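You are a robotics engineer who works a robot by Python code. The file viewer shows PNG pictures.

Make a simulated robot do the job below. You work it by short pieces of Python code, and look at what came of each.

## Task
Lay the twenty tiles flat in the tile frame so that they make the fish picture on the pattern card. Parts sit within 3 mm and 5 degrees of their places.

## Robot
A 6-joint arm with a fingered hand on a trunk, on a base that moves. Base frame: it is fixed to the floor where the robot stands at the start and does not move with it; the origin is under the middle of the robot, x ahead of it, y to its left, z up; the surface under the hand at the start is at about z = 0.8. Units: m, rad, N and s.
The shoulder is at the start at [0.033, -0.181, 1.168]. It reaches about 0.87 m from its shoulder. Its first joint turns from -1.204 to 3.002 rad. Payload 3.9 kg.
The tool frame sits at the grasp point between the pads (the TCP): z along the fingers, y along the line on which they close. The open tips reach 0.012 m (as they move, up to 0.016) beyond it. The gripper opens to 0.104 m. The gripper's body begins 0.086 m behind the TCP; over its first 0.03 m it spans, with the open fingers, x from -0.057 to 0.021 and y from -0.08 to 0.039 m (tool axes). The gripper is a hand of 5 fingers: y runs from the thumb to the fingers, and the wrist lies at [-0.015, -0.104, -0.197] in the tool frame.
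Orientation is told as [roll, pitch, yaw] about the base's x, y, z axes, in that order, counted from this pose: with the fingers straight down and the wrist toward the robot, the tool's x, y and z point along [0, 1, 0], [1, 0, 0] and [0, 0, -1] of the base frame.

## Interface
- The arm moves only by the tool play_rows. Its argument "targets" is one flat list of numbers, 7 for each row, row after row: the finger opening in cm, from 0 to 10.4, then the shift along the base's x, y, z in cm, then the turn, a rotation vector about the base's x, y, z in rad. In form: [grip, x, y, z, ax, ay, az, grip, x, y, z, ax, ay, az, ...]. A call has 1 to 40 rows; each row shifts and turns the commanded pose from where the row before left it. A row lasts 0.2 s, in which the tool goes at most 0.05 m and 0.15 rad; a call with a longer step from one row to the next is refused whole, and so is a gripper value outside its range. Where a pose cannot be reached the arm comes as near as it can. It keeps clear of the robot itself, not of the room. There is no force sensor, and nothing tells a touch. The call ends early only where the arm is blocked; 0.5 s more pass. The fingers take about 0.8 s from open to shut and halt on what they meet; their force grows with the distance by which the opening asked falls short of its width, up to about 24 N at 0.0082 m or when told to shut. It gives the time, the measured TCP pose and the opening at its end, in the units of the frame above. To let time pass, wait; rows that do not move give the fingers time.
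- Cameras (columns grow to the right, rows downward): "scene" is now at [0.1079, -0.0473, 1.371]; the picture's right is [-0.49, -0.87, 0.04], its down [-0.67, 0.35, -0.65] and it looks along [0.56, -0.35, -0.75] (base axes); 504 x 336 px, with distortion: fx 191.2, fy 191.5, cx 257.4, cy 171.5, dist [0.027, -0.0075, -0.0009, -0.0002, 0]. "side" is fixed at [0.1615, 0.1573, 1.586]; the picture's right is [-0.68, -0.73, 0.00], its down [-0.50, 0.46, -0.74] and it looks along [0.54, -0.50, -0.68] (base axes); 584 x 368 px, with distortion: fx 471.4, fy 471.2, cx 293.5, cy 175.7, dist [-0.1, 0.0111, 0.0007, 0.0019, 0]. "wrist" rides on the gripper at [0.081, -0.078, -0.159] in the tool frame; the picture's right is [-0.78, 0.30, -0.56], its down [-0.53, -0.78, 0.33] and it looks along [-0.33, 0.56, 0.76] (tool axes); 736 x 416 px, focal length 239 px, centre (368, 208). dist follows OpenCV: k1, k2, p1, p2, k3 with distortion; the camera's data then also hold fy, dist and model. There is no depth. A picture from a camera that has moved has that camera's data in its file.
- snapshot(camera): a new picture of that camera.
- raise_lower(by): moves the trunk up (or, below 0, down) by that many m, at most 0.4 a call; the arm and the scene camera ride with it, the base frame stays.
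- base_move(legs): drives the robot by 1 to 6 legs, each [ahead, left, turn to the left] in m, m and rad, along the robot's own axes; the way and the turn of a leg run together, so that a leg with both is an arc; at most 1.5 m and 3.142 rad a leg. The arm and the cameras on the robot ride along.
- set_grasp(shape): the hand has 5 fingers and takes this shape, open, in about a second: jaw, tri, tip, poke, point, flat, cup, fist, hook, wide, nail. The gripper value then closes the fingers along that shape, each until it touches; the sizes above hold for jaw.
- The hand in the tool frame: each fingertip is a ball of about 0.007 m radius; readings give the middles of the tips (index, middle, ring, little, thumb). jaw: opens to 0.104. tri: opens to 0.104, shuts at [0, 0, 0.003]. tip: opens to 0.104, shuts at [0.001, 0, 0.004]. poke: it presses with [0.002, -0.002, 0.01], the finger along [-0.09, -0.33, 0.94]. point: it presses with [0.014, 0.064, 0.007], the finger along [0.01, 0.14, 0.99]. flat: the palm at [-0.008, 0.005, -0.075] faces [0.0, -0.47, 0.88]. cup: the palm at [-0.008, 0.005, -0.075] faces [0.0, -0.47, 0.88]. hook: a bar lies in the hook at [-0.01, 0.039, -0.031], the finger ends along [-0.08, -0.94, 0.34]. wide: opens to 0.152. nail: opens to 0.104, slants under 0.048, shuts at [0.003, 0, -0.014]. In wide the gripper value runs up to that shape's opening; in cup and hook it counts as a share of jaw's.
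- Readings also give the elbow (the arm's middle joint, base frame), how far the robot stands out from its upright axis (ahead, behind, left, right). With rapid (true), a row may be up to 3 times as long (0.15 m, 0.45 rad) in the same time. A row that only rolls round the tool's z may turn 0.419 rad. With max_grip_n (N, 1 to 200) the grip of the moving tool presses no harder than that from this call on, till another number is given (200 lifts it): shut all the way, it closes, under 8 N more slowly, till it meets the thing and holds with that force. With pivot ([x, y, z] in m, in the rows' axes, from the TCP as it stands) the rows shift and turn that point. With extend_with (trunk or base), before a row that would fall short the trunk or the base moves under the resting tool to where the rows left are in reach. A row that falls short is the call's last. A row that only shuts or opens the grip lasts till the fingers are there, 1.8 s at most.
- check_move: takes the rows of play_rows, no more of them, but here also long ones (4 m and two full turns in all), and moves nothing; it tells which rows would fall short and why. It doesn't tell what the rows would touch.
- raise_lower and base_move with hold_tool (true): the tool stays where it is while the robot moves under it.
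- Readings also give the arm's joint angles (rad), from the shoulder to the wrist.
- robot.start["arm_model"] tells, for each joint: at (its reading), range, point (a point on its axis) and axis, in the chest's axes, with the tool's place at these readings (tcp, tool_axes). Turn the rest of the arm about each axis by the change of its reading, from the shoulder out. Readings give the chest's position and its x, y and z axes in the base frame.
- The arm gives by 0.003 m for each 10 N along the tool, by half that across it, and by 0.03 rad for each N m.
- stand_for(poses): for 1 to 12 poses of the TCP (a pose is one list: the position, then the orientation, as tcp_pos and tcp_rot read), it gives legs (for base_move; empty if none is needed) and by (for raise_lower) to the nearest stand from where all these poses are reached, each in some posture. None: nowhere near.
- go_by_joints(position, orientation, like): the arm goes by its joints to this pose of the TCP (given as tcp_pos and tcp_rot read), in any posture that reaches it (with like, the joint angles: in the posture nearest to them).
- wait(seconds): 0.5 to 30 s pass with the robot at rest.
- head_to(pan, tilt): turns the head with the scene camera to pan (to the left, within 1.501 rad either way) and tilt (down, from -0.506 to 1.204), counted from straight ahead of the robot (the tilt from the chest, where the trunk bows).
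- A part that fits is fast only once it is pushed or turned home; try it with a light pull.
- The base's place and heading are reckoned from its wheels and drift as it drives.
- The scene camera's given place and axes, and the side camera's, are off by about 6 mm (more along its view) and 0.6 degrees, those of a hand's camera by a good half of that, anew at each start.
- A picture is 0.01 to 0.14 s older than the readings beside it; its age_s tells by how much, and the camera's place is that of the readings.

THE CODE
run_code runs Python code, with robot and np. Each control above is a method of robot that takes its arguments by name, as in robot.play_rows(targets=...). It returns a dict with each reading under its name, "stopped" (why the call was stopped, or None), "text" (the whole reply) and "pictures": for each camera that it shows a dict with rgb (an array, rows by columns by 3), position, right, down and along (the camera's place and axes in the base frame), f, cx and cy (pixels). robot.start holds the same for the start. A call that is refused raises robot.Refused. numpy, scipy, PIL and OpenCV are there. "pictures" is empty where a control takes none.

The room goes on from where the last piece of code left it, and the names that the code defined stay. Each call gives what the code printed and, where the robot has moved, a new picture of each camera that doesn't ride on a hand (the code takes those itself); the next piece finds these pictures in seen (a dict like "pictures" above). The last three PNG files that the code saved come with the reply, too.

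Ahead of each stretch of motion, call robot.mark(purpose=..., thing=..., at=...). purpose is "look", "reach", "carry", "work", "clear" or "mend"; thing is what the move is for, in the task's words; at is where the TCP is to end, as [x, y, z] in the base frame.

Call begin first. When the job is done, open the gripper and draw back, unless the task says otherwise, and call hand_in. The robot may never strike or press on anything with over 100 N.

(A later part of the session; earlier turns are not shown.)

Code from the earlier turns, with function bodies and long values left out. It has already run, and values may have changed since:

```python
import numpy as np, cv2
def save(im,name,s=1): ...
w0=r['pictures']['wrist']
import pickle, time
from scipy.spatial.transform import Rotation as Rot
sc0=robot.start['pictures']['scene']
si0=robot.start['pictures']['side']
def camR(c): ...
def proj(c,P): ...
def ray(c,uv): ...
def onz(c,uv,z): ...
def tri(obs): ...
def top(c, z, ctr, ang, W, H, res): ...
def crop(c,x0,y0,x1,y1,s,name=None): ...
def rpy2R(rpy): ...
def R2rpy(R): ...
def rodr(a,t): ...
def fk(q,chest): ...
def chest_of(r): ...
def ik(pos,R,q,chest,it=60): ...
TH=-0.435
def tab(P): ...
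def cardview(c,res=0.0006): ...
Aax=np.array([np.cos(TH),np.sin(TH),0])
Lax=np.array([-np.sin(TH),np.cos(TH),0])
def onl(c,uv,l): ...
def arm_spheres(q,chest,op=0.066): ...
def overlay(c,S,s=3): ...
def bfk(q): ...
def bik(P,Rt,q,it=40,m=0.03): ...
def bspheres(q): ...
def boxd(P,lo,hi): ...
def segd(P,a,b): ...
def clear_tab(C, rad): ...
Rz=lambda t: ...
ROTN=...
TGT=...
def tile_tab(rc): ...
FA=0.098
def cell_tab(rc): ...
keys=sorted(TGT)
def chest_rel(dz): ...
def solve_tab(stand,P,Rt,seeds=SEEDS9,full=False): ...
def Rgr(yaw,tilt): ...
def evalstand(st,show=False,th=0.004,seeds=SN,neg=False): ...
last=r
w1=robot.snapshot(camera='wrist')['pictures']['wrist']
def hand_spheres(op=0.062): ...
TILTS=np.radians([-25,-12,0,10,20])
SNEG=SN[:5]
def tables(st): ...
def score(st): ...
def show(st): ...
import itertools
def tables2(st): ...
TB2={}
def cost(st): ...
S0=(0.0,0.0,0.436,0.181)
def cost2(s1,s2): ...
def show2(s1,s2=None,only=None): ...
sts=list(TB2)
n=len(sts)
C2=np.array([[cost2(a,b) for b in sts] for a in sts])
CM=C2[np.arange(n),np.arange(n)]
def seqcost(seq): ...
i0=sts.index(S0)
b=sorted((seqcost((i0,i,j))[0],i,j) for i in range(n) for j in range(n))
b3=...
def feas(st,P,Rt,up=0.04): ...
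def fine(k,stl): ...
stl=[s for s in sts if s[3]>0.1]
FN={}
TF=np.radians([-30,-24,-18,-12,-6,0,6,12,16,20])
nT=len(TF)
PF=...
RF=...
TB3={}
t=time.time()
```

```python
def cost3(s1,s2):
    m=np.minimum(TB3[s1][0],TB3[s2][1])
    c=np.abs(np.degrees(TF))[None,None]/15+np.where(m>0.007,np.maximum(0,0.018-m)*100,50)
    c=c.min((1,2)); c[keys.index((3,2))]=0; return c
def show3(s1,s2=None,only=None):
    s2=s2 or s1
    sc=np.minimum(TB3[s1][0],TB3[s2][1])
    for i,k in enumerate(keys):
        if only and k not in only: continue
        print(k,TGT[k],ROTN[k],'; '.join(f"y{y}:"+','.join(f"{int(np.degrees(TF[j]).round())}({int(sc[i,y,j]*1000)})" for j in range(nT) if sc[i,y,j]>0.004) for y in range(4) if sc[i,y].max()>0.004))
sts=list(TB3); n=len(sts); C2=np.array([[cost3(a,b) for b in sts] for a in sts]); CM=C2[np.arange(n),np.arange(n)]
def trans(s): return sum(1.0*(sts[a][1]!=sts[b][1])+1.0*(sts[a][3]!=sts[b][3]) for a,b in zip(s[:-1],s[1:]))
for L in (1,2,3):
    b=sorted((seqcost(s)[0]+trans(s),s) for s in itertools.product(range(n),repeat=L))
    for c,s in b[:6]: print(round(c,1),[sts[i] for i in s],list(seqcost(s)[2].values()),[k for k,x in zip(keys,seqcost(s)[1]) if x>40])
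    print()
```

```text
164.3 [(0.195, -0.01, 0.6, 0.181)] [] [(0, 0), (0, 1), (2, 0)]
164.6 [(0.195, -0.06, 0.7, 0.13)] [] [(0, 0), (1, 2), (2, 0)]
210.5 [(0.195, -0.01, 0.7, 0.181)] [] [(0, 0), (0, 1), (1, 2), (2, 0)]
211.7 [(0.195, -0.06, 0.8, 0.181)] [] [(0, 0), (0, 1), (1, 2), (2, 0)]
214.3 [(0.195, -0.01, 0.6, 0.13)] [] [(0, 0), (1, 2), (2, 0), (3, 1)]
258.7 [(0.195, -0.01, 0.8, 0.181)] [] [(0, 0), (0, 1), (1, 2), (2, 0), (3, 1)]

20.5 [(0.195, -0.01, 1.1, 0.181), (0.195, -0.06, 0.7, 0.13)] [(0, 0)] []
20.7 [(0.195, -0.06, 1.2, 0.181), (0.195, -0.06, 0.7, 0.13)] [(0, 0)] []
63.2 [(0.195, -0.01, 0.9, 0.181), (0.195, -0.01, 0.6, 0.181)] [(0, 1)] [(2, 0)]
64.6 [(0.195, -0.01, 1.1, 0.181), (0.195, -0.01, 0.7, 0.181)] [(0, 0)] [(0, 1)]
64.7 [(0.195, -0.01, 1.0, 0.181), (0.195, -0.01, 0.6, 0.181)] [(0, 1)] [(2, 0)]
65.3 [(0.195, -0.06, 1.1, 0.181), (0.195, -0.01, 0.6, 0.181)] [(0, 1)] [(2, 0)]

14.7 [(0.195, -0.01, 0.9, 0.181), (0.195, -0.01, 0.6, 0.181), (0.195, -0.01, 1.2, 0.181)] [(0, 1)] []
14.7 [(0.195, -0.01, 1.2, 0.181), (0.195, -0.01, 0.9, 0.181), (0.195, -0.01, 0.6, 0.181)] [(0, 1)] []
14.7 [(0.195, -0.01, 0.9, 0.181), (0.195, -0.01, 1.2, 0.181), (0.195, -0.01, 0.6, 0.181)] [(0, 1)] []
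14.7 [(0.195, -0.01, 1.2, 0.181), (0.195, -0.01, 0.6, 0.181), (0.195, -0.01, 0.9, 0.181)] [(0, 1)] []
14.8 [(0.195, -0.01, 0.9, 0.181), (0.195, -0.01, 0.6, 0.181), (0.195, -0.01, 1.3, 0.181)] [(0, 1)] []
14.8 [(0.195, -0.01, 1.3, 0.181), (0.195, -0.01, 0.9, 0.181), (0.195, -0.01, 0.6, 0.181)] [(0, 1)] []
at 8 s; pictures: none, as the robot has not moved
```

```python
for psi in (0.6,0.9,1.2):
    print('psi',psi); show3((0.195,-0.01,psi,0.181))
print('carry .9->.6'); show3((0.195,-0.01,0.9,0.181),(0.195,-0.01,0.6,0.181),only=[(0,1),(0,0)])
print('carry 1.2->.9'); show3((0.195,-0.01,1.2,0.181),(0.195,-0.01,0.9,0.181),only=[(0,1),(0,0),(2,0)])
print('carry .9->1.2'); show3((0.195,-0.01,0.9,0.181),(0.195,-0.01,1.2,0.181),only=[(0,1),(0,0),(2,0)])
print('carry 1.2->.6'); show3((0.195,-0.01,1.2,0.181),(0.195,-0.01,0.6,0.181),only=[(0,1),(0,0),(2,0)])
```

```text
psi 0.6
(0, 0) (3, 2) -1 
(0, 1) (2, 3) 1 
(0, 2) (1, 1) 1 y0:0(10),6(10),12(10)
(0, 3) (2, 4) 2 y1:-12(9),-6(8)
(0, 4) (0, 4) 0 y0:-30(10),-24(10),-18(10),-12(10),-6(10),0(4)
(1, 0) (3, 1) 1 y1:-30(8),-24(11)
(1, 1) (2, 0) 1 y0:0(4),6(10),12(16),16(22),20(29); y1:-30(46)
(1, 2) (1, 3) 1 y0:-24(10),-18(6)
(1, 3) (0, 2) 1 y0:-30(24),-24(17),-18(8),-6(5),0(5); y3:12(46),16(42),20(39)
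(1, 4) (0, 3) -1 y0:-12(14),-6(29),0(46),6(64),12(68),16(70),20(70); y1:-30(89),-24(95),-18(91),-12(79),-6(67),0(55),6(41),12(25),16(15)
(2, 0) (0, 0) 1 
(2, 1) (1, 0) 2 y1:0(67),6(76),12(87),16(89),20(89)
(2, 2) (1, 2) -1 y0:6(5),12(15),16(23),20(33); y1:-30(64),-24(76),-18(91),-12(103),-6(113),0(102),6(89),12(77),16(69),20(62); y2:-24(45)
(2, 3) (2, 2) -1 y0:0(46),6(56),12(68),16(77),20(86); y1:-30(89),-24(100),-18(109),-12(108),-6(104),0(99),6(88),12(78),16(71)
(2, 4) (3, 0) 0 y0:-30(43),-24(55),-18(64),-12(74),-6(86),0(100),6(116),12(124),16(122),20(119); y1:-30(139),-24(146),-18(145),-12(146),-6(149),0(137),6(125),12(116),16(109),20(95); y3:0(72),6(65),12(55),16(50),20(43)
(3, 0) (3, 3) 2 y1:12(4),16(9),20(11)
(3, 1) (3, 4) 2 y2:-30(27),-24(20)
(3, 2) (1, 4) 0 
(3, 3) (2, 1) 1 y0:16(45),20(34); y1:-30(11)
(3, 4) (0, 1) 0 y0:-12(37),-6(54),0(67),6(82),12(98),16(106),20(99); y1:-30(66),-24(61),-18(57),-12(48),-6(27),0(4); y3:0(25),6(13),12(6)
psi 0.9
(0, 0) (3, 2) -1 y1:-30(11)
(0, 1) (2, 3) 1 
(0, 2) (1, 1) 1 y0:12(10); y1:-18(10),-12(12),-6(8)
(0, 3) (2, 4) 2 y0:20(10); y1:-30(10),-24(10)
(0, 4) (0, 4) 0 
(1, 0) (3, 1) 1 y1:-6(11),0(11)
(1, 1) (2, 0) 1 y0:16(50),20(52); y1:-30(46),-24(61),-18(79),-12(89),-6(89),0(82),6(65)
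(1, 2) (1, 3) 1 y1:12(17),16(13),20(12)
(1, 3) (0, 2) 1 
(1, 4) (0, 3) -1 y0:-12(14),-6(29),0(46),6(64),12(68),16(70),20(70); y1:-30(95)
(2, 0) (0, 0) 1 
(2, 1) (1, 0) 2 y1:12(89),16(89),20(89); y2:-30(63),-24(63),-18(63),-12(63)
(2, 2) (1, 2) -1 y0:-6(4),0(8),6(18),12(27),16(30),20(35); y1:-30(58),-24(73),-18(91)
(2, 3) (2, 2) -1 y0:-18(23),-12(32),-6(38),0(47),6(60),12(75),16(87),20(99); y1:-30(92),-24(104); y3:12(26),16(16),20(8)
(2, 4) (3, 0) 0 y0:-30(47),-24(55),-18(65),-12(79),-6(96),0(113),6(112); y1:20(95); y2:-30(63),-24(63),-18(63),-12(62),-6(63); y3:16(61),20(53)
(3, 0) (3, 3) 2 
(3, 1) (3, 4) 2 
(3, 2) (1, 4) 0 
(3, 3) (2, 1) 1 y0:20(34); y1:-24(22),-18(37),-12(55),-6(73),0(76),6(81),12(89)
(3, 4) (0, 1) 0 y0:-24(19),-18(36),-12(44),-6(54); y1:0(4)
psi 1.2
(0, 0) (3, 2) -1 
(0, 1) (2, 3) 1 
(0, 2) (1, 1) 1 
(0, 3) (2, 4) 2 
(0, 4) (0, 4) 0 
(1, 0) (3, 1) 1 
(1, 1) (2, 0) 1 y1:16(28),20(13)
(1, 2) (1, 3) 1 
(1, 3) (0, 2) 1 
(1, 4) (0, 3) -1 
(2, 0) (0, 0) 1 y1:6(5),12(8),16(9),20(10); y2:-18(15)
(2, 1) (1, 0) 2 y0:6(9),12(10),16(14),20(19); y1:-30(28),-24(45),-18(63); y2:-30(63),-24(63)
(2, 2) (1, 2) -1 
(2, 3) (2, 2) -1 
(2, 4) (3, 0) 0 y0:-30(52),-24(67),-18(84); y2:20(62)
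(3, 0) (3, 3) 2 
(3, 1) (3, 4) 2 
(3, 2) (1, 4) 0 
(3, 3) (2, 1) 1 
(3, 4) (0, 1) 0 y2:16(4),20(5)
carry .9->.6
(0, 0) (3, 2) -1 y1:-30(11)
(0, 1) (2, 3) 1 y0:-6(10),0(4)
carry 1.2->.9
(0, 0) (3, 2) -1 y0:20(10); y1:-30(11),-24(11)
(0, 1) (2, 3) 1 
(2, 0) (0, 0) 1 
carry .9->1.2
(0, 0) (3, 2) -1 
(0, 1) (2, 3) 1 
(2, 0) (0, 0) 1 y1:6(5),12(8),16(9),20(10)
carry 1.2->.6
(0, 0) (3, 2) -1 y0:20(10); y1:-30(11),-24(11),-18(11),-12(11),-6(8)
(0, 1) (2, 3) 1 y0:-6(10),0(4)
(2, 0) (0, 0) 1 y2:-18(15)
at 8 s; pictures: none, as the robot has not moved
```

```python
def leg_to(r,a,l,psi):
    x,y,h=r['robot x, y, heading']; tgt=a*Aax+l*Lax; d=Rz(-h)@(tgt-np.array([x,y,0])); th=psi+TH-h
    v=Rz(-th/2)@d/np.sinc(th/2/np.pi); return [float(v[0]),float(v[1]),float(th)]
leg=leg_to(last,0.195,-0.012,0.6); print(leg)
end=0.787*Aax-0.068*Lax+[0,0,1.065]
robot.mark(purpose='reach',thing='tiles on the tray (drive up to the counter)',at=[float(v) for v in end])
r=robot.head_to(pan=-0.68,tilt=0.95)
r=robot.base_move(legs=[leg]); print(r['text']); last=r
print(tab(np.r_[r['robot x, y, heading'][:2],0]))
def snap(cam='wrist'):
    return robot.snapshot(camera=cam)['pictures'][cam]
w2=snap(); sc4=snap('scene'); si4=snap('side')
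save(w2['rgb'],'a.png',2); save(sc4['rgb'],'b.png',3)
```

```text
[0.16581336582611153, -0.10898564240791125, 0.16399999999999998]
time: 13.4
tcp_pos: [0.6828, -0.399, 1.0645]
tcp_rot: [0.001, 0.002, 0.161]
grip_width: 0.0978
shape: tip
fingertips: [[0.0001, 0.0579, 0.0022], [-0.0088, -0.0031, -0.0472], [-0.0242, -0.0066, -0.0545], [-0.0355, -0.0085, -0.0611], [-0.0005, -0.0597, 0.0018]]
joint angles: [0.117, 0.833, 0.0, 2.096, 0.7, -1.428, 0.382]
elbow: [0.3044, -0.5088, 1.1371]
trunk travel left (down, up): [-0.455, 0.002]
robot x, y, heading: [0.1741, -0.0982, 0.156]
stands out: [0.521, 0.301, 0.29, 0.509]
chest position: [0.1451, -0.1064, 1.3507]
chest axes: [[0.9872, 0.1592, -0.0007], [-0.1592, 0.9872, 0.0038], [0.0013, -0.0037, 1.0]]
head pan, tilt: [-0.679, 0.949]
[ 0.19926858 -0.01568709  0.        ]
at 15 s; pictures: scene, side, a.png, b.png
```

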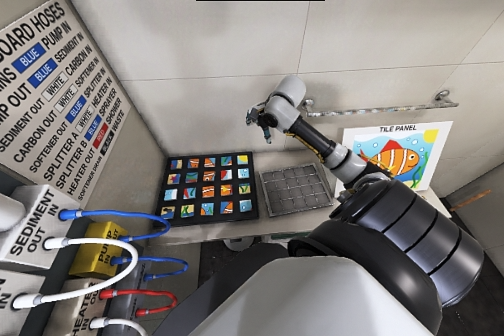

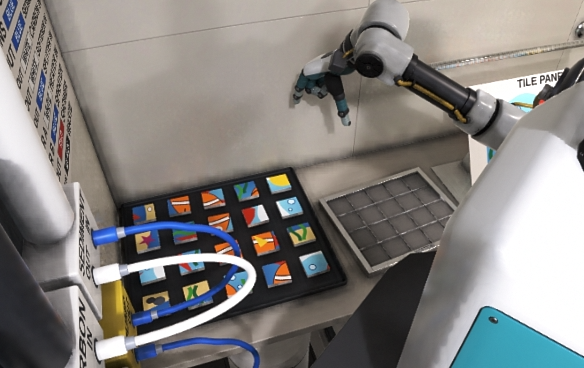

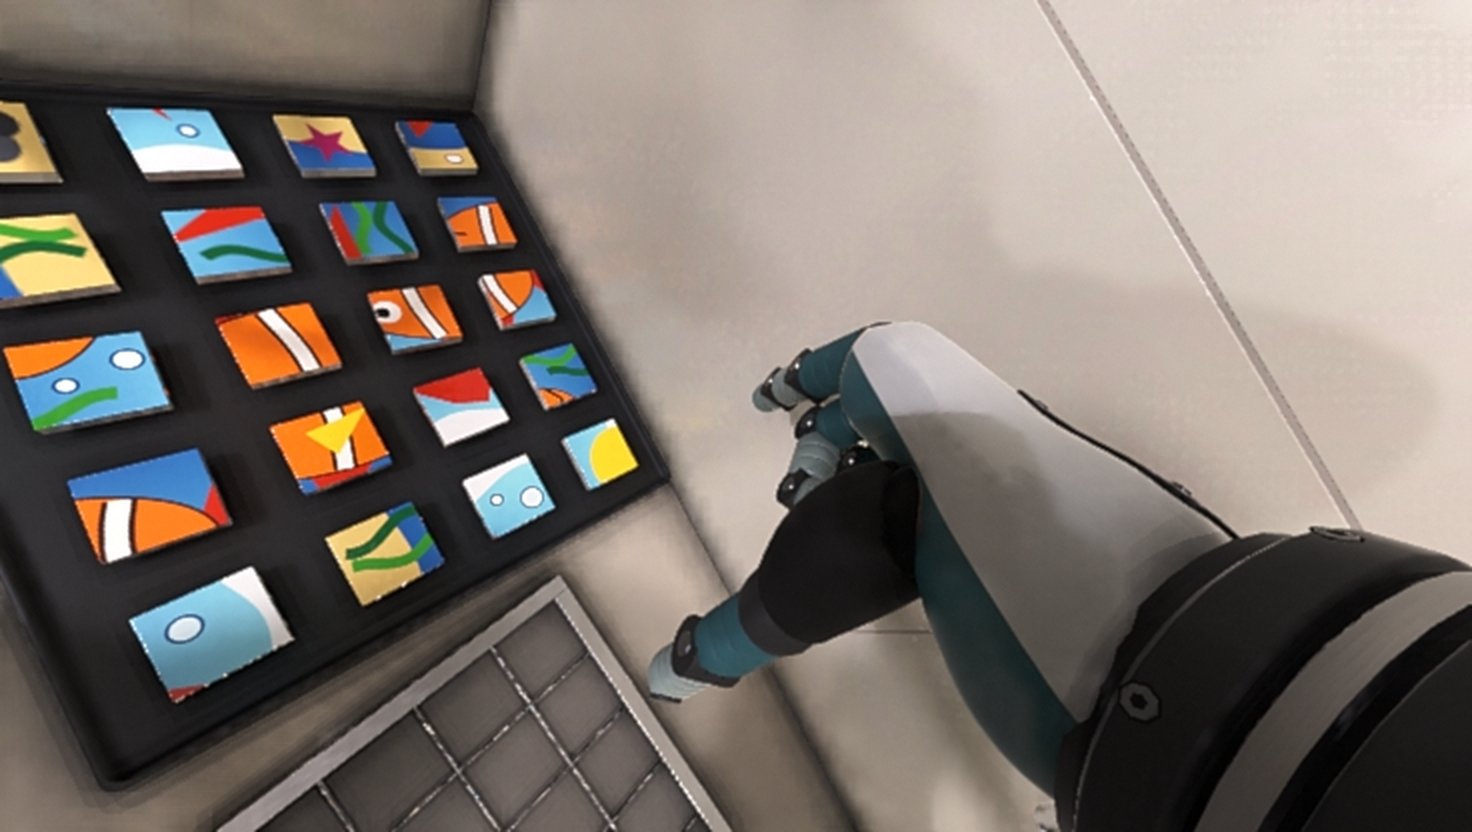

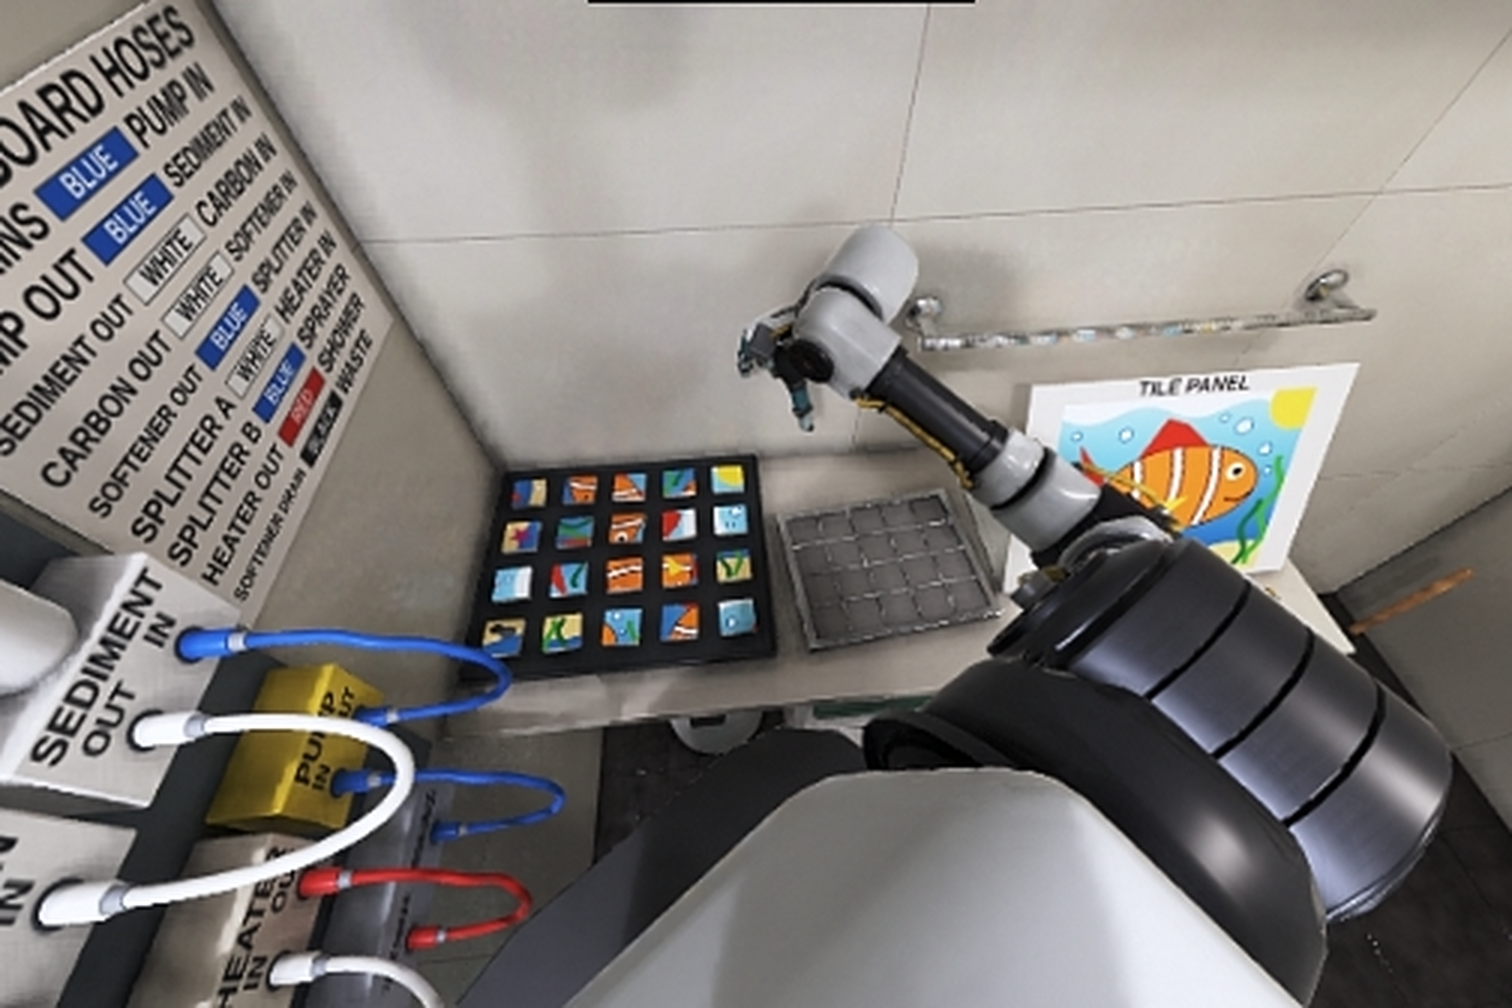

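```python
crop(w2,180,280,380,416,7,'a.png'); crop(w2,20,150,240,360,5,'b.png')
save(np.hstack([cardview(sc4),cardview(sc0)]),'c.png')
```

```text
at 15 s; pictures: a.png, b.png, c.png
```

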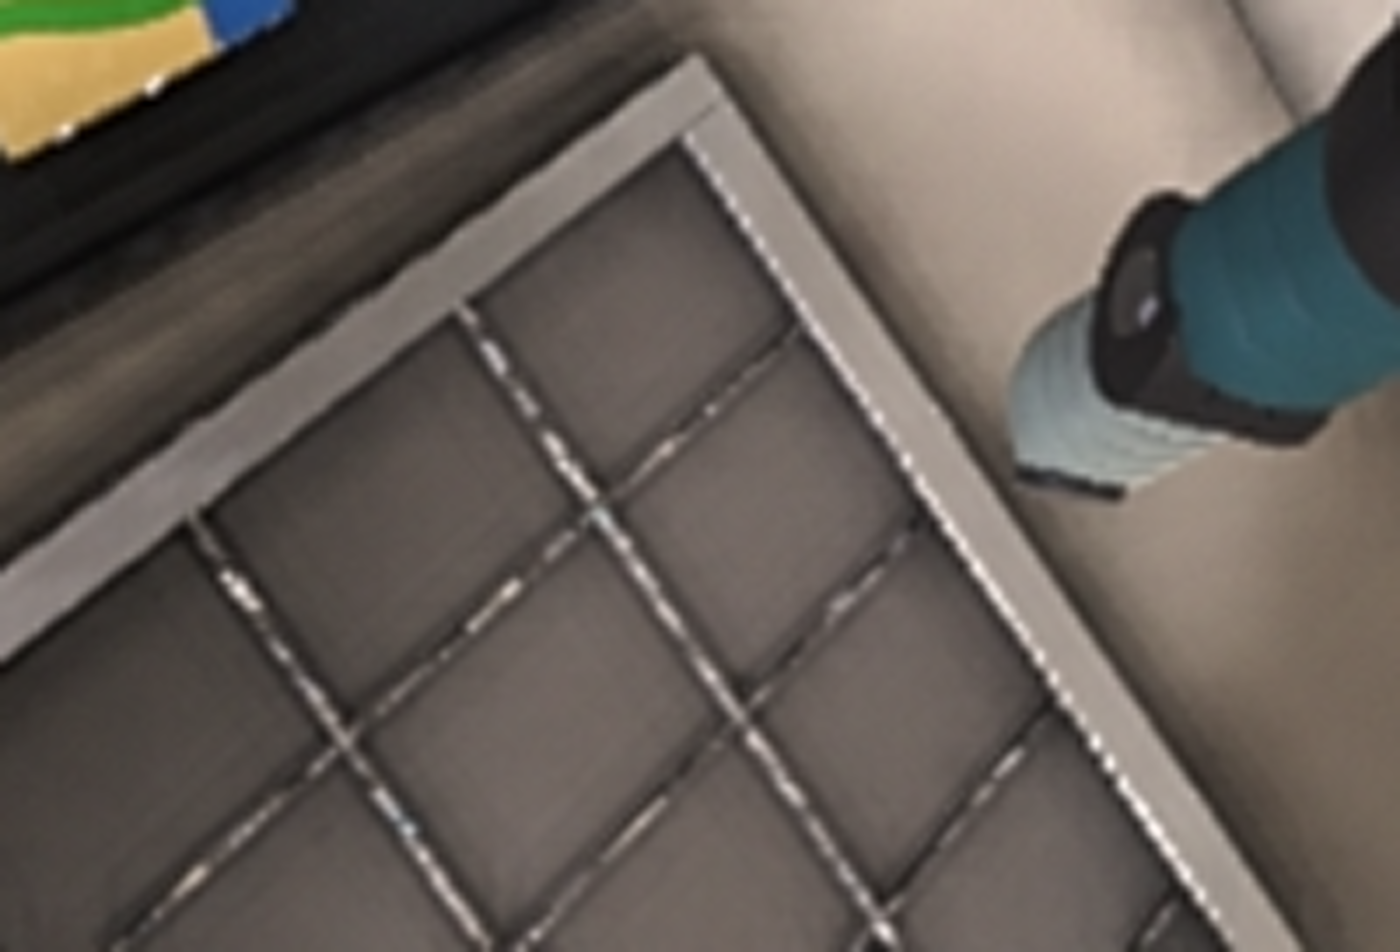

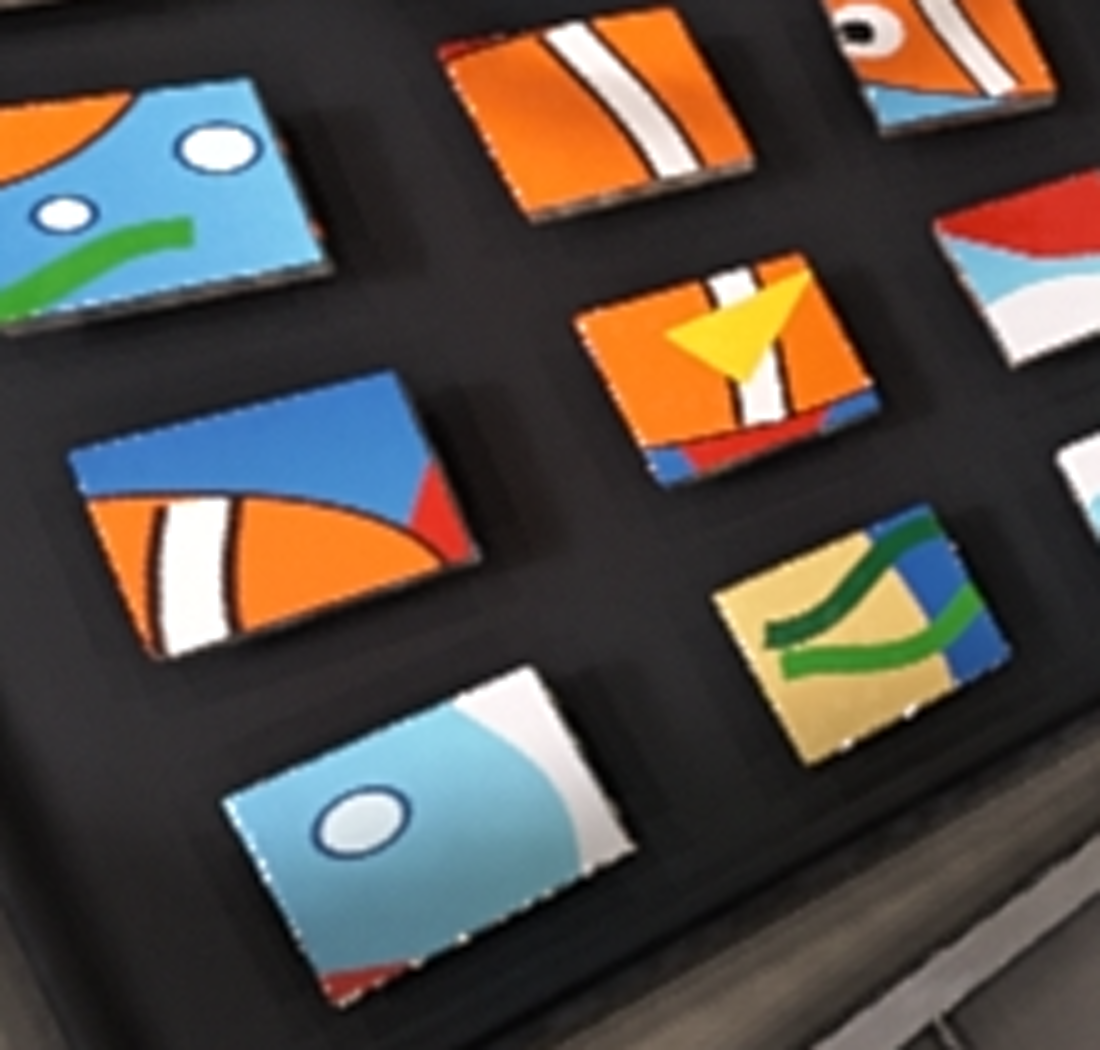

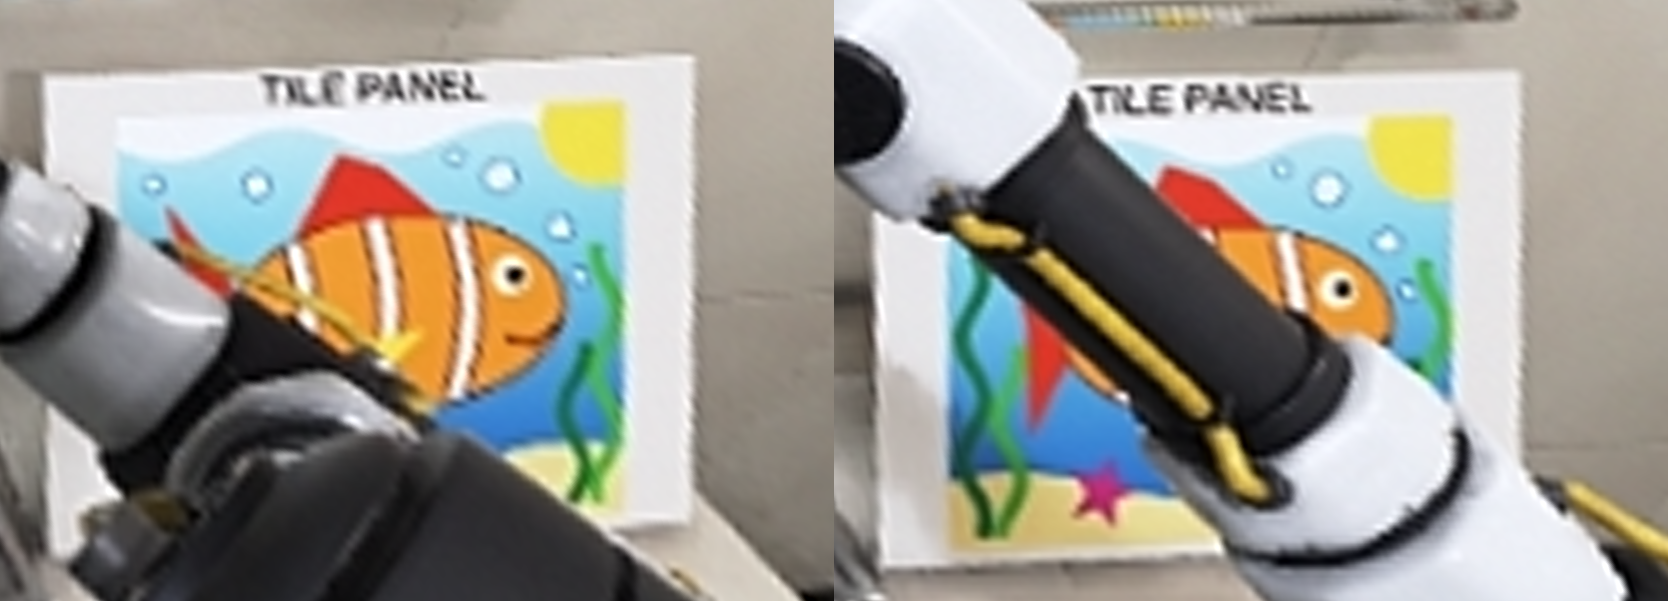

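```python
from scipy.ndimage import map_coordinates, gaussian_filter
RT=Rz(-TH)   # base -> table
def ortho(R): u,s,vt=np.linalg.svd(R); return u@vt
PICS=[]
def addpic(c,kind,stand,r=None,name=None,absent=()):
    d=dict(rgb=c['rgb'],kind=kind,stand=stand,p=RT@np.asarray(c['position']),R=RT@ortho(camR(c).T),f=c['f'],cx=c['cx'],cy=c['cy'],fy=c.get('fy',c['f']),dist=c.get('dist'),
           noise=np.zeros(6),r=r,name=name,im=c['rgb'].astype(np.float32),ontray=set(ONTRAY),placed=set(PLACED))
    PICS.append(d); return d
ONTRAY=set(keys); PLACED=set()
M=dict(ext=np.zeros(6),side=np.zeros(6),stand={0:np.zeros(3),1:np.zeros(3)},tile={k:np.r_[tile_tab(k)[:2],0.0] for k in keys},geo=np.array([0.049,0.824,0.0095,0.0]),pix=np.zeros(2))
def pose(d,M=M,noise=None):
    p,R=d['p'],d['R']
    if d['kind']=='side':
        e=M['side']; return p+R@e[3:],R@Rot.from_rotvec(e[:3]).as_matrix()
    e=M['ext']; n=d['noise'] if noise is None else noise
    p=p+R@e[3:]; R=R@Rot.from_rotvec(e[:3]).as_matrix()
    piv=d['p']+d['R']@TCPinCAM
    Rn=Rot.from_rotvec(n[:3]).as_matrix(); p=piv+Rn@(p-piv)+n[3:]; R=Rn@R
    s=M['stand'][d['stand']]; Rs=Rz(s[2]); c0=np.array([0.2,0,0])
    return c0+Rs@(p-c0)+np.r_[s[:2],0],Rs@R
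TCPinCAM=ortho(camR(w0).T).T@(np.array(robot.start['tcp_pos'])-w0['position'])
def pj(d,P,ps=None):
    p,R=ps if ps is not None else pose(d)
    return proj(dict(position=p,right=R[:,0],down=R[:,1],along=R[:,2],f=d['f'],fy=d['fy'],cx=d['cx']+M['pix'][0],cy=d['cy']+M['pix'][1],dist=d['dist']),P)
def camd(d):
    p,R=pose(d); c=dict(position=p,right=R[:,0],down=R[:,1],along=R[:,2],f=d['f'],fy=d['fy'],cx=d['cx']+M['pix'][0],cy=d['cy']+M['pix'][1],rgb=d['rgb'])
    if d['dist'] is not None: c['dist']=d['dist']
    return c
def rect(d,z,ctr,W,H,res,ang=0): return top(camd(d),z,ctr,ang,W,H,res)
P0=addpic(w0,'wrist',0,name='w0'); P1=addpic(w1,'wrist',0,name='w1'); P2=addpic(w2,'wrist',1,last,name='w2'); PS=addpic(si0,'side',0,name='si0')
M['pix'][:]=-0.5
# first guess of the tile centres from w2 / w0 by bright blobs
def blobs(d,z=0.824):
    res=0.0005; im=rect(d,z,(0.73,0.155),0.42,0.36,res); v=im.max(2); m=(v>95).astype(np.uint8)
    m=cv2.morphologyEx(m,cv2.MORPH_CLOSE,np.ones((9,9),np.uint8)); n,lab,st,ce=cv2.connectedComponentsWithStats(m); out={}
    for i in range(1,n):
        if 7500<st[i,4]<14000 and st[i,2]<135 and st[i,3]<135:
            a=0.73+0.18-(ce[i,1]+.5)*res; l=0.155+0.21-(ce[i,0]+.5)*res
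            k=min(keys,key=lambda k:np.hypot(*(tile_tab(k)[:2]-(a,l)))); out[k]=np.array([a,l])
    return out,im
for d in (P0,P2,PS):
    o,im=blobs(d); print(d['name'],{k:((v-tile_tab(k)[:2])*1000).round().tolist() for k,v in sorted(o.items())})
save(np.hstack([blobs(P0)[1],blobs(P2)[1]]),'a.png')
```

```text
w0 {(0, 0): [0.0, -4.0], (0, 1): [2.0, -3.0], (0, 2): [1.0, -2.0], (0, 3): [1.0, -3.0], (0, 4): [3.0, -3.0], (1, 0): [0.0, -3.0], (1, 1): [-0.0, -3.0], (1, 2): [2.0, -2.0], (1, 3): [2.0, -3.0], (1, 4): [3.0, -4.0], (2, 0): [0.0, -1.0], (2, 1): [1.0, -1.0], (2, 2): [1.0, -4.0], (2, 3): [2.0, -4.0], (2, 4): [2.0, -5.0], (3, 0): [-1.0, -4.0], (3, 1): [2.0, -2.0], (3, 2): [1.0, -3.0], (3, 3): [2.0, -4.0], (3, 4): [3.0, -5.0]}
w2 {(0, 0): [5.0, -4.0], (0, 1): [5.0, -4.0], (0, 2): [5.0, -4.0], (0, 3): [4.0, -5.0], (0, 4): [6.0, -5.0], (1, 0): [5.0, -4.0], (1, 2): [5.0, -4.0], (1, 3): [5.0, -5.0], (1, 4): [6.0, -5.0], (2, 0): [4.0, -5.0], (2, 1): [4.0, -4.0], (2, 2): [4.0, -5.0], (2, 3): [4.0, -4.0], (2, 4): [3.0, -6.0], (3, 1): [10.0, -7.0], (3, 2): [3.0, -4.0], (3, 3): [3.0, -5.0], (3, 4): [3.0, -6.0]}
si0 {(0, 1): [-0.0, -1.0], (0, 2): [-1.0, -0.0], (0, 3): [-1.0, -0.0], (0, 4): [1.0, 0.0], (1, 3): [1.0, -1.0], (1, 4): [1.0, -0.0], (2, 3): [1.0, -1.0], (2, 4): [1.0, -1.0], (3, 3): [1.0, -2.0], (3, 4): [2.0, -2.0]}
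at 15 s; pictures: a.png
```

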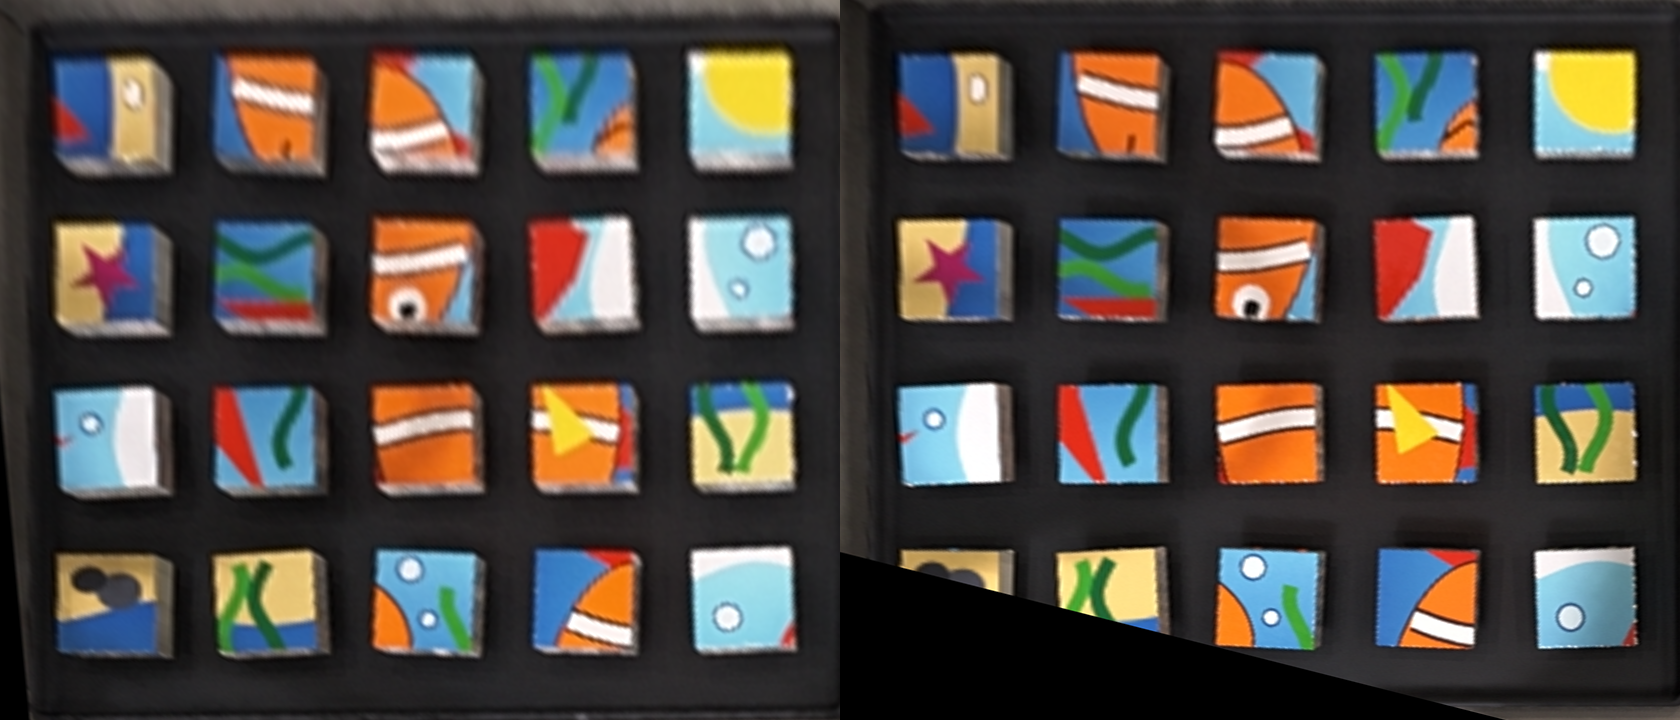

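```python
from scipy.sparse import lil_matrix
for k in keys: M['tile'][k]=np.r_[tile_tab(k)[:2]+(0.005,-0.0035),0.0]
M['stand'][0]=np.array([0.002,-0.002,0]); 
M['geo']=np.array([0.05,0.824,0.0095,0.0])   # size, top z, thickness, edge bias px
M['frame']=np.array([0.683,-0.22,FA, 0.052,0.0,0.011,0.822,0.817])  # a,l,yaw,pitch,inner gap,rim width,rim z,rib z
M['placed']={}; M['zp']=np.array([0.826])
HANDPOLY=np.array([(736,416),(520,416),(515,385),(480,350),(452,306),(400,330),(360,352),(318,358),(315,325),(335,298),(368,285),(383,240),(392,212),(372,212),(368,188),(395,168),(430,155),(465,155),(520,190),(620,262),(680,260),(736,280)],np.int32)
HANDMASK=np.zeros((416,736),np.uint8); cv2.fillPoly(HANDMASK,[HANDPOLY],1)
def mask_for(d):
    if d['kind']!='wrist': return d.get('mask',np.zeros(d['rgb'].shape[:2],np.uint8))
    m=HANDMASK.copy()
    if d['r'] is not None:
        ft=np.array(d['r']['fingertips']); pt,Rt=tcp_tab(d['r']); ps=(d['p'],d['R'])
        for tip,base,rad in ((ft[0],(0.005,0.04,-0.035),16),(ft[4],(0,-0.04,-0.05),24)):
            a,b=pj(d,pt+np.array([tip,base])@Rt.T,ps); cv2.line(m,tuple(a.astype(int)),tuple(b.astype(int)),1,2*rad)
    if 'xmask' in d: m|=d['xmask']
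    return m
def tcp_tab(r): return RT@np.array(r['tcp_pos']),RT@rpy2R(r['tcp_rot'])
def tile_pts(t,uvw,M,z=None):
    s,zt,h,_=M['geo']; zt=zt if z is None else z
    c,sn=np.cos(t[2]),np.sin(t[2]); u=uvw[:,0]*s/2; v=uvw[:,1]*s/2
    return np.c_[t[0]+c*u-sn*v,t[1]+sn*u+c*v,zt-uvw[:,2]*h]
def frame_pts(spec,M):
    f=M['frame']; c,sn=np.cos(f[2]),np.sin(f[2]); u=spec[:,0:3]@f[3:6]; v=spec[:,3:6]@f[3:6]
    return np.c_[f[0]+c*u-sn*v,f[1]+sn*u+c*v,np.where(spec[:,6]>0,f[7],f[6])]
def obj_pts(obj,spec,M):
    if obj[0]=='tile': return tile_pts(M['tile'][obj[1]],spec,M)
    if obj[0]=='placed': return tile_pts(M['placed'][obj[1]],spec,M,M['zp'][0])
    return frame_pts(spec,M)
def profiles(d,uv,tan,nrm,R):
    s=np.arange(-R-1.5,R+1.501,0.25); a=np.array([-1,-.5,0,.5,1])
    X=uv[:,None,None,:]+s[None,:,None,None]*nrm[:,None,None,:]+a[None,None,:,None]*tan[:,None,None,:]
    X=X.astype(np.float32); n=len(uv)
    v=cv2.remap(d['im'],X[...,0].reshape(n,-1),X[...,1].reshape(n,-1),cv2.INTER_CUBIC,borderMode=cv2.BORDER_REPLICATE)
    return s,np.median(v.reshape(n,len(s),len(a),3),2)
def find_edges(d,uv,outw,R,mode,mask):
    tan=np.gradient(uv,axis=0); tan/=np.linalg.norm(tan,axis=1,keepdims=True); nrm=np.c_[-tan[:,1],tan[:,0]]
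    nrm*=np.sign(np.sum(nrm*outw,1))[:,None]
    H,W=mask.shape; ok=(uv[:,0]>4)&(uv[:,0]<W-5)&(uv[:,1]>4)&(uv[:,1]<H-5)
    ok[ok]&=mask[uv[ok,1].astype(int),uv[ok,0].astype(int)]==0
    if ok.sum()==0: return ok,uv,nrm,np.zeros(len(uv))
    s,pr=profiles(d,np.where(ok[:,None],uv,10),tan,nrm,R)
    pr=gaussian_filter(pr,(0,1.5,0)); g=np.gradient(pr,axis=1)*4
    if mode=='ridge':
        L=pr.mean(2); G=L-0.5*(np.roll(L,7,1)+np.roll(L,-7,1))
    else:
        G=np.linalg.norm(g,axis=2)
        if mode=='down': G=G*(g.sum(2)<0)
    Gw=G*np.exp(-0.5*(s/(R*0.9))**2)*(np.abs(s)<=R); j=np.clip(Gw.argmax(1),1,len(s)-2); i=np.arange(len(uv))
    for _ in range(3): j=np.clip(j+(G[i,j+1]>G[i,j]).astype(int)-(G[i,j-1]>G[i,j]).astype(int),1,len(s)-2)
    a,b,c=G[i,j-1],G[i,j],G[i,j+1]; den=a-2*b+c; off=s[j]+0.25*np.clip(0.5*(a-c)/np.where(den<-1e-6,den,-1e9),-1,1)
    ok&=(b>(5 if mode=='ridge' else 9))&(np.abs(off)<R)
    return ok,uv+off[:,None]*nrm,nrm,b
SIDES=[(1,0),(0,1),(-1,0),(0,-1)]
def meas_tile(d,obj,R,mask,ps,out):
    t=M['tile'][obj[1]] if obj[0]=='tile' else M['placed'][obj[1]]
    c=obj_pts(obj,np.zeros((1,3)),M)[0]
    if (c-ps[0])@ps[1][:,2]<0.05: return
    cuv=pj(d,c,ps)
    if not(-60<cuv[0]<d['rgb'].shape[1]+60 and -60<cuv[1]<d['rgb'].shape[0]+60): return
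    for su,sv in SIDES:
        e=pj(d,obj_pts(obj,np.array([[su-sv,sv+su,0],[su+sv,sv-su,0],[su,sv,0],[su,sv,1],[su*1.1,sv*1.1,0]],float),M),ps)
        n=int(np.clip(np.linalg.norm(e[0]-e[1])/3,4,14)); tt=np.linspace(-.8,.8,n)
        tn=(e[0]-e[1])/np.linalg.norm(e[0]-e[1]); nn=np.array([-tn[1],tn[0]]); nn*=np.sign(nn@(e[4]-e[2])); wpx=(e[3]-e[2])@nn
        L=[]
        if wpx<0.3: L=[(0,'down',1.0,1)]
        elif wpx>3.5: L=[(0,'any',0.5,0)]+([(1,'down',0.3,1)] if obj[0]=='tile' else [])
        else: L=[(0,'any',0.1,0)]
        for w,mode,wt,bias in L:
            spec=np.c_[su-sv*tt,sv+su*tt,np.full(n,w)]; uv=pj(d,obj_pts(obj,spec,M),ps)
            ok,m,nr,b=find_edges(d,uv,nn[None],min(R,max(1.2,wpx*0.6)) if wpx>3.5 else R,mode,mask)
            if ok.sum()>=2: out.append(dict(obj=obj,spec=spec[ok],m=m[ok],n=nr[ok],w=wt*np.minimum(1,b[ok]/30),bias=bias,tag=(su,sv,w)))
def meas_frame(d,R,mask,ps,out):
    f=M['frame']; cl=Rz(-f[2])@(ps[0]-np.r_[f[:2],0]); occ=mask.copy()
    for k in d['placed']:
        q=np.array([[a,b,w] for a in (-1.12,1.12) for b in (-1.12,1.12) for w in (0,1)],float); P=obj_pts(('placed',k),q,M)
        if ((P-ps[0])@ps[1][:,2]).min()>0.03: cv2.fillConvexPoly(occ,cv2.convexHull(pj(d,P,ps).astype(np.int32)),1)
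    for ax,(nu,nv) in enumerate(((2,2.5),(2.5,2))):
        tt=np.array([c+o for c in np.arange(-nv+.5,nv) for o in (-.3,-.15,0,.15,.3)])
        def mk(coef,zi):
            S=np.zeros((len(tt),7)); S[:,3*ax:3*ax+3]=coef; S[:,3*(1-ax)]=tt; S[:,6]=zi; return S
        L=[]
        for sg in (-1,1):
            edge_in=sg*(nu*f[3]+f[4]); edge_out=edge_in+sg*f[5]
            L.append((mk((sg*nu,sg,0),0),-sg,'down',0.7 if sg*(cl[ax]-edge_in)>0 else 0.2,('in',ax,sg),occ if d['placed'] else mask))
            L.append((mk((sg*nu,sg,sg),0),sg,'down',0.7 if sg*(cl[ax]-edge_out)<0 else 0.3,('out',ax,sg),mask))
        for c in np.arange(-nu+1,nu): L.append((mk((c,0,0),1),1,'ridge',0.4,('rib',ax,c),occ))
        for spec,sg,mode,wt,tag,mk_ in L:
            P=frame_pts(spec,M); fr=(P-ps[0])@ps[1][:,2]>0.04
            if fr.sum()<3: continue
            spec=spec[fr]; P=P[fr]; uv=pj(d,P,ps); o=pj(d,P+Rz(f[2])[:,ax]*sg*0.002,ps)-uv
            ok,m,nr,b=find_edges(d,uv,o,R,mode,mk_)
            if ok.sum()>=2: out.append(dict(obj=('frame',),spec=spec[ok],m=m[ok],n=nr[ok],w=wt*np.minimum(1,b[ok]/20),bias=0,tag=tag))
def measure(d,R=2.5,frame=True):
    ps=pose(d); mask=mask_for(d); out=[]
    for k in d['ontray']: meas_tile(d,('tile',k),R,mask,ps,out)
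    for k in d['placed']: meas_tile(d,('placed',k),R,mask,ps,out)
    if frame: meas_frame(d,R,mask,ps,out)
    G={}
    for o in out: G.setdefault(o['obj'],[]).append(o)
    d['raw']=out
    d['meas']=[dict(obj=k,spec=np.vstack([o['spec'] for o in v]),m=np.vstack([o['m'] for o in v]),n=np.vstack([o['n'] for o in v]),w=np.concatenate([o['w'] for o in v]),bias=np.concatenate([np.full(len(o['w']),o['bias']) for o in v])) for k,v in G.items()]
def res_pic(d):
    if not d['meas']: return np.zeros(0)
    P=np.vstack([obj_pts(o['obj'],o['spec'],M) for o in d['meas']]); uv=pj(d,P)
    cat=lambda k:np.concatenate([o[k] for o in d['meas']])
    return (np.sum((uv-cat('m'))*cat('n'),1)+cat('bias')*M['geo'][3])*cat('w')
def solve(pics,free,iters=4,sig=0.6,verbose=False):
    # free: list of (array, prior mean, prior sigma, pics affected or None)
    for it in range(iters):
        r0=[res_pic(d) for d in pics]; ix=np.cumsum([0]+[len(x) for x in r0]); r=np.concatenate(r0)
        cols=[];pr=[];ps_=[];ref=[]
        for arr,mu,sg,aff in free:
            for i in range(len(arr)):
                if sg[i]<=0: continue
                old=arr[i]; arr[i]=old+1e-5; c=np.zeros(len(r))
                for j,d in enumerate(pics):
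                    if aff(d): c[ix[j]:ix[j+1]]=(res_pic(d)-r0[j])/1e-5
                arr[i]=old; cols.append(c); pr.append(old-mu[i]); ps_.append(sg[i]); ref.append((arr,i))
        J=np.array(cols).T; pr=np.array(pr); ps_=np.array(ps_); dx=np.zeros(len(pr))
        for _ in range(6):
            w=1/(1+((r+J@dx)/0.3)**2)/sig**2
            H=J.T@(J*w[:,None])+np.diag(1/ps_**2); dx=-np.linalg.solve(H,J.T@(w*r)+pr/ps_**2)
        for (arr,i),v in zip(ref,dx): arr[i]+=v
    sd=np.sqrt(np.diag(np.linalg.inv(H)))
    return {(id(a),i):s for (a,i),s in zip(ref,sd)}
has=lambda obj:(lambda d:any(o['obj']==obj for o in d['meas']))
REFSTAND=1
NS=np.array([.002]*3+[.0005]*3)
def free_all(pics,geo=True):
    F=[(M['ext'],np.zeros(6),[.005]*3+[.003]*3,lambda d:d['kind']=='wrist'),(M['side'],np.zeros(6),[.008]*3+[.005,.005,.008],lambda d:d['kind']=='side')]
    for s in M['stand']:
        if s!=REFSTAND: F.append((M['stand'][s],np.zeros(3),[.01,.01,.02],(lambda s:lambda d:d['stand']==s and d['kind']=='wrist')(s)))
    for d in pics:
        if d['kind']=='wrist': F.append((d['noise'],np.zeros(6),NS,(lambda e:lambda d:d is e)(d)))
    for k in keys: F.append((M['tile'][k],M['tile'][k].copy(),[.01,.01,.2],has(('tile',k))))
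    for k in M['placed']: F.append((M['placed'][k],M['placed'][k].copy(),[.01,.01,.2],has(('placed',k))))
    F.append((M['geo'],np.array([0.05,0.824,0.0095,0]),[.005,.01,.003,.3],lambda d:True))
    F.append((M['zp'],np.array([0.826]),[.01],lambda d:len(d['placed'])>0))
    F.append((M['frame'],M['frame'].copy(),[.01,.01,.05,.005,.003,.003,.01,.01],has(('frame',))))
    return F
def draw(d,s=2,box=None):
    im=cv2.resize(d['rgb'],None,fx=s,fy=s,interpolation=cv2.INTER_CUBIC).copy()
    for o in d['meas']:
        for u,m in zip(pj(d,obj_pts(o['obj'],o['spec'],M)),o['m']):
            cv2.circle(im,tuple(((u+.5)*s*8-4).astype(int)),8,(0,255,0),-1,cv2.LINE_AA,3); cv2.circle(im,tuple(((m+.5)*s*8-4).astype(int)),6,(255,0,255),-1,cv2.LINE_AA,3)
    return im if box is None else im[box[1]*s:box[3]*s,box[0]*s:box[2]*s]
PS['mask']=np.zeros((368,584),np.uint8); PS['mask'][215:,:260]=1; PS['mask'][100:200,420:]=1
pics=[P0,P1,P2,PS]
save(np.hstack([rect(d,0.82,(0.683,-0.22),0.32,0.28,0.0006,FA) for d in (P0,P2,PS)]),'a.png')
for R in (3,3,2,1.5):
    for d in pics: measure(d,R,frame=False)
    sd=solve(pics,free_all(pics),2)
print(M['geo'],M['ext'].round(4),M['side'].round(4),M['stand'])
for d in pics: print(d['name'],len(res_pic(d)),np.median(np.abs(res_pic(d))).round(3),d['noise'].round(4))
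save(draw(P2,3,(0,30,400,416)),'b.png')
save(np.hstack([rect(d,0.82,(0.683,-0.22),0.32,0.28,0.0006,FA) for d in (P0,P2,PS)]),'a.png')
```

```text
[0.04829493 0.8274203  0.00813906 0.16668547] [ 0.0023 -0.0017  0.0015 -0.001  -0.0001  0.0011] [ 0.0012  0.0024  0.0028  0.0011 -0.0025 -0.0042] {0: array([ 0.00200993,  0.00079025, -0.00439718]), 1: array([0., 0., 0.])}
w0 651 0.045 [ 0.0003 -0.0004  0.0001  0.     -0.     -0.    ]
w1 656 0.044 [-0.0001 -0.0005 -0.0001 -0.      0.      0.0001]
w2 872 0.051 [ 0.0001  0.0009  0.0001 -0.      0.     -0.0001]
si0 214 0.047 [0. 0. 0. 0. 0. 0.]
at 15 s; pictures: b.png, a.png
```

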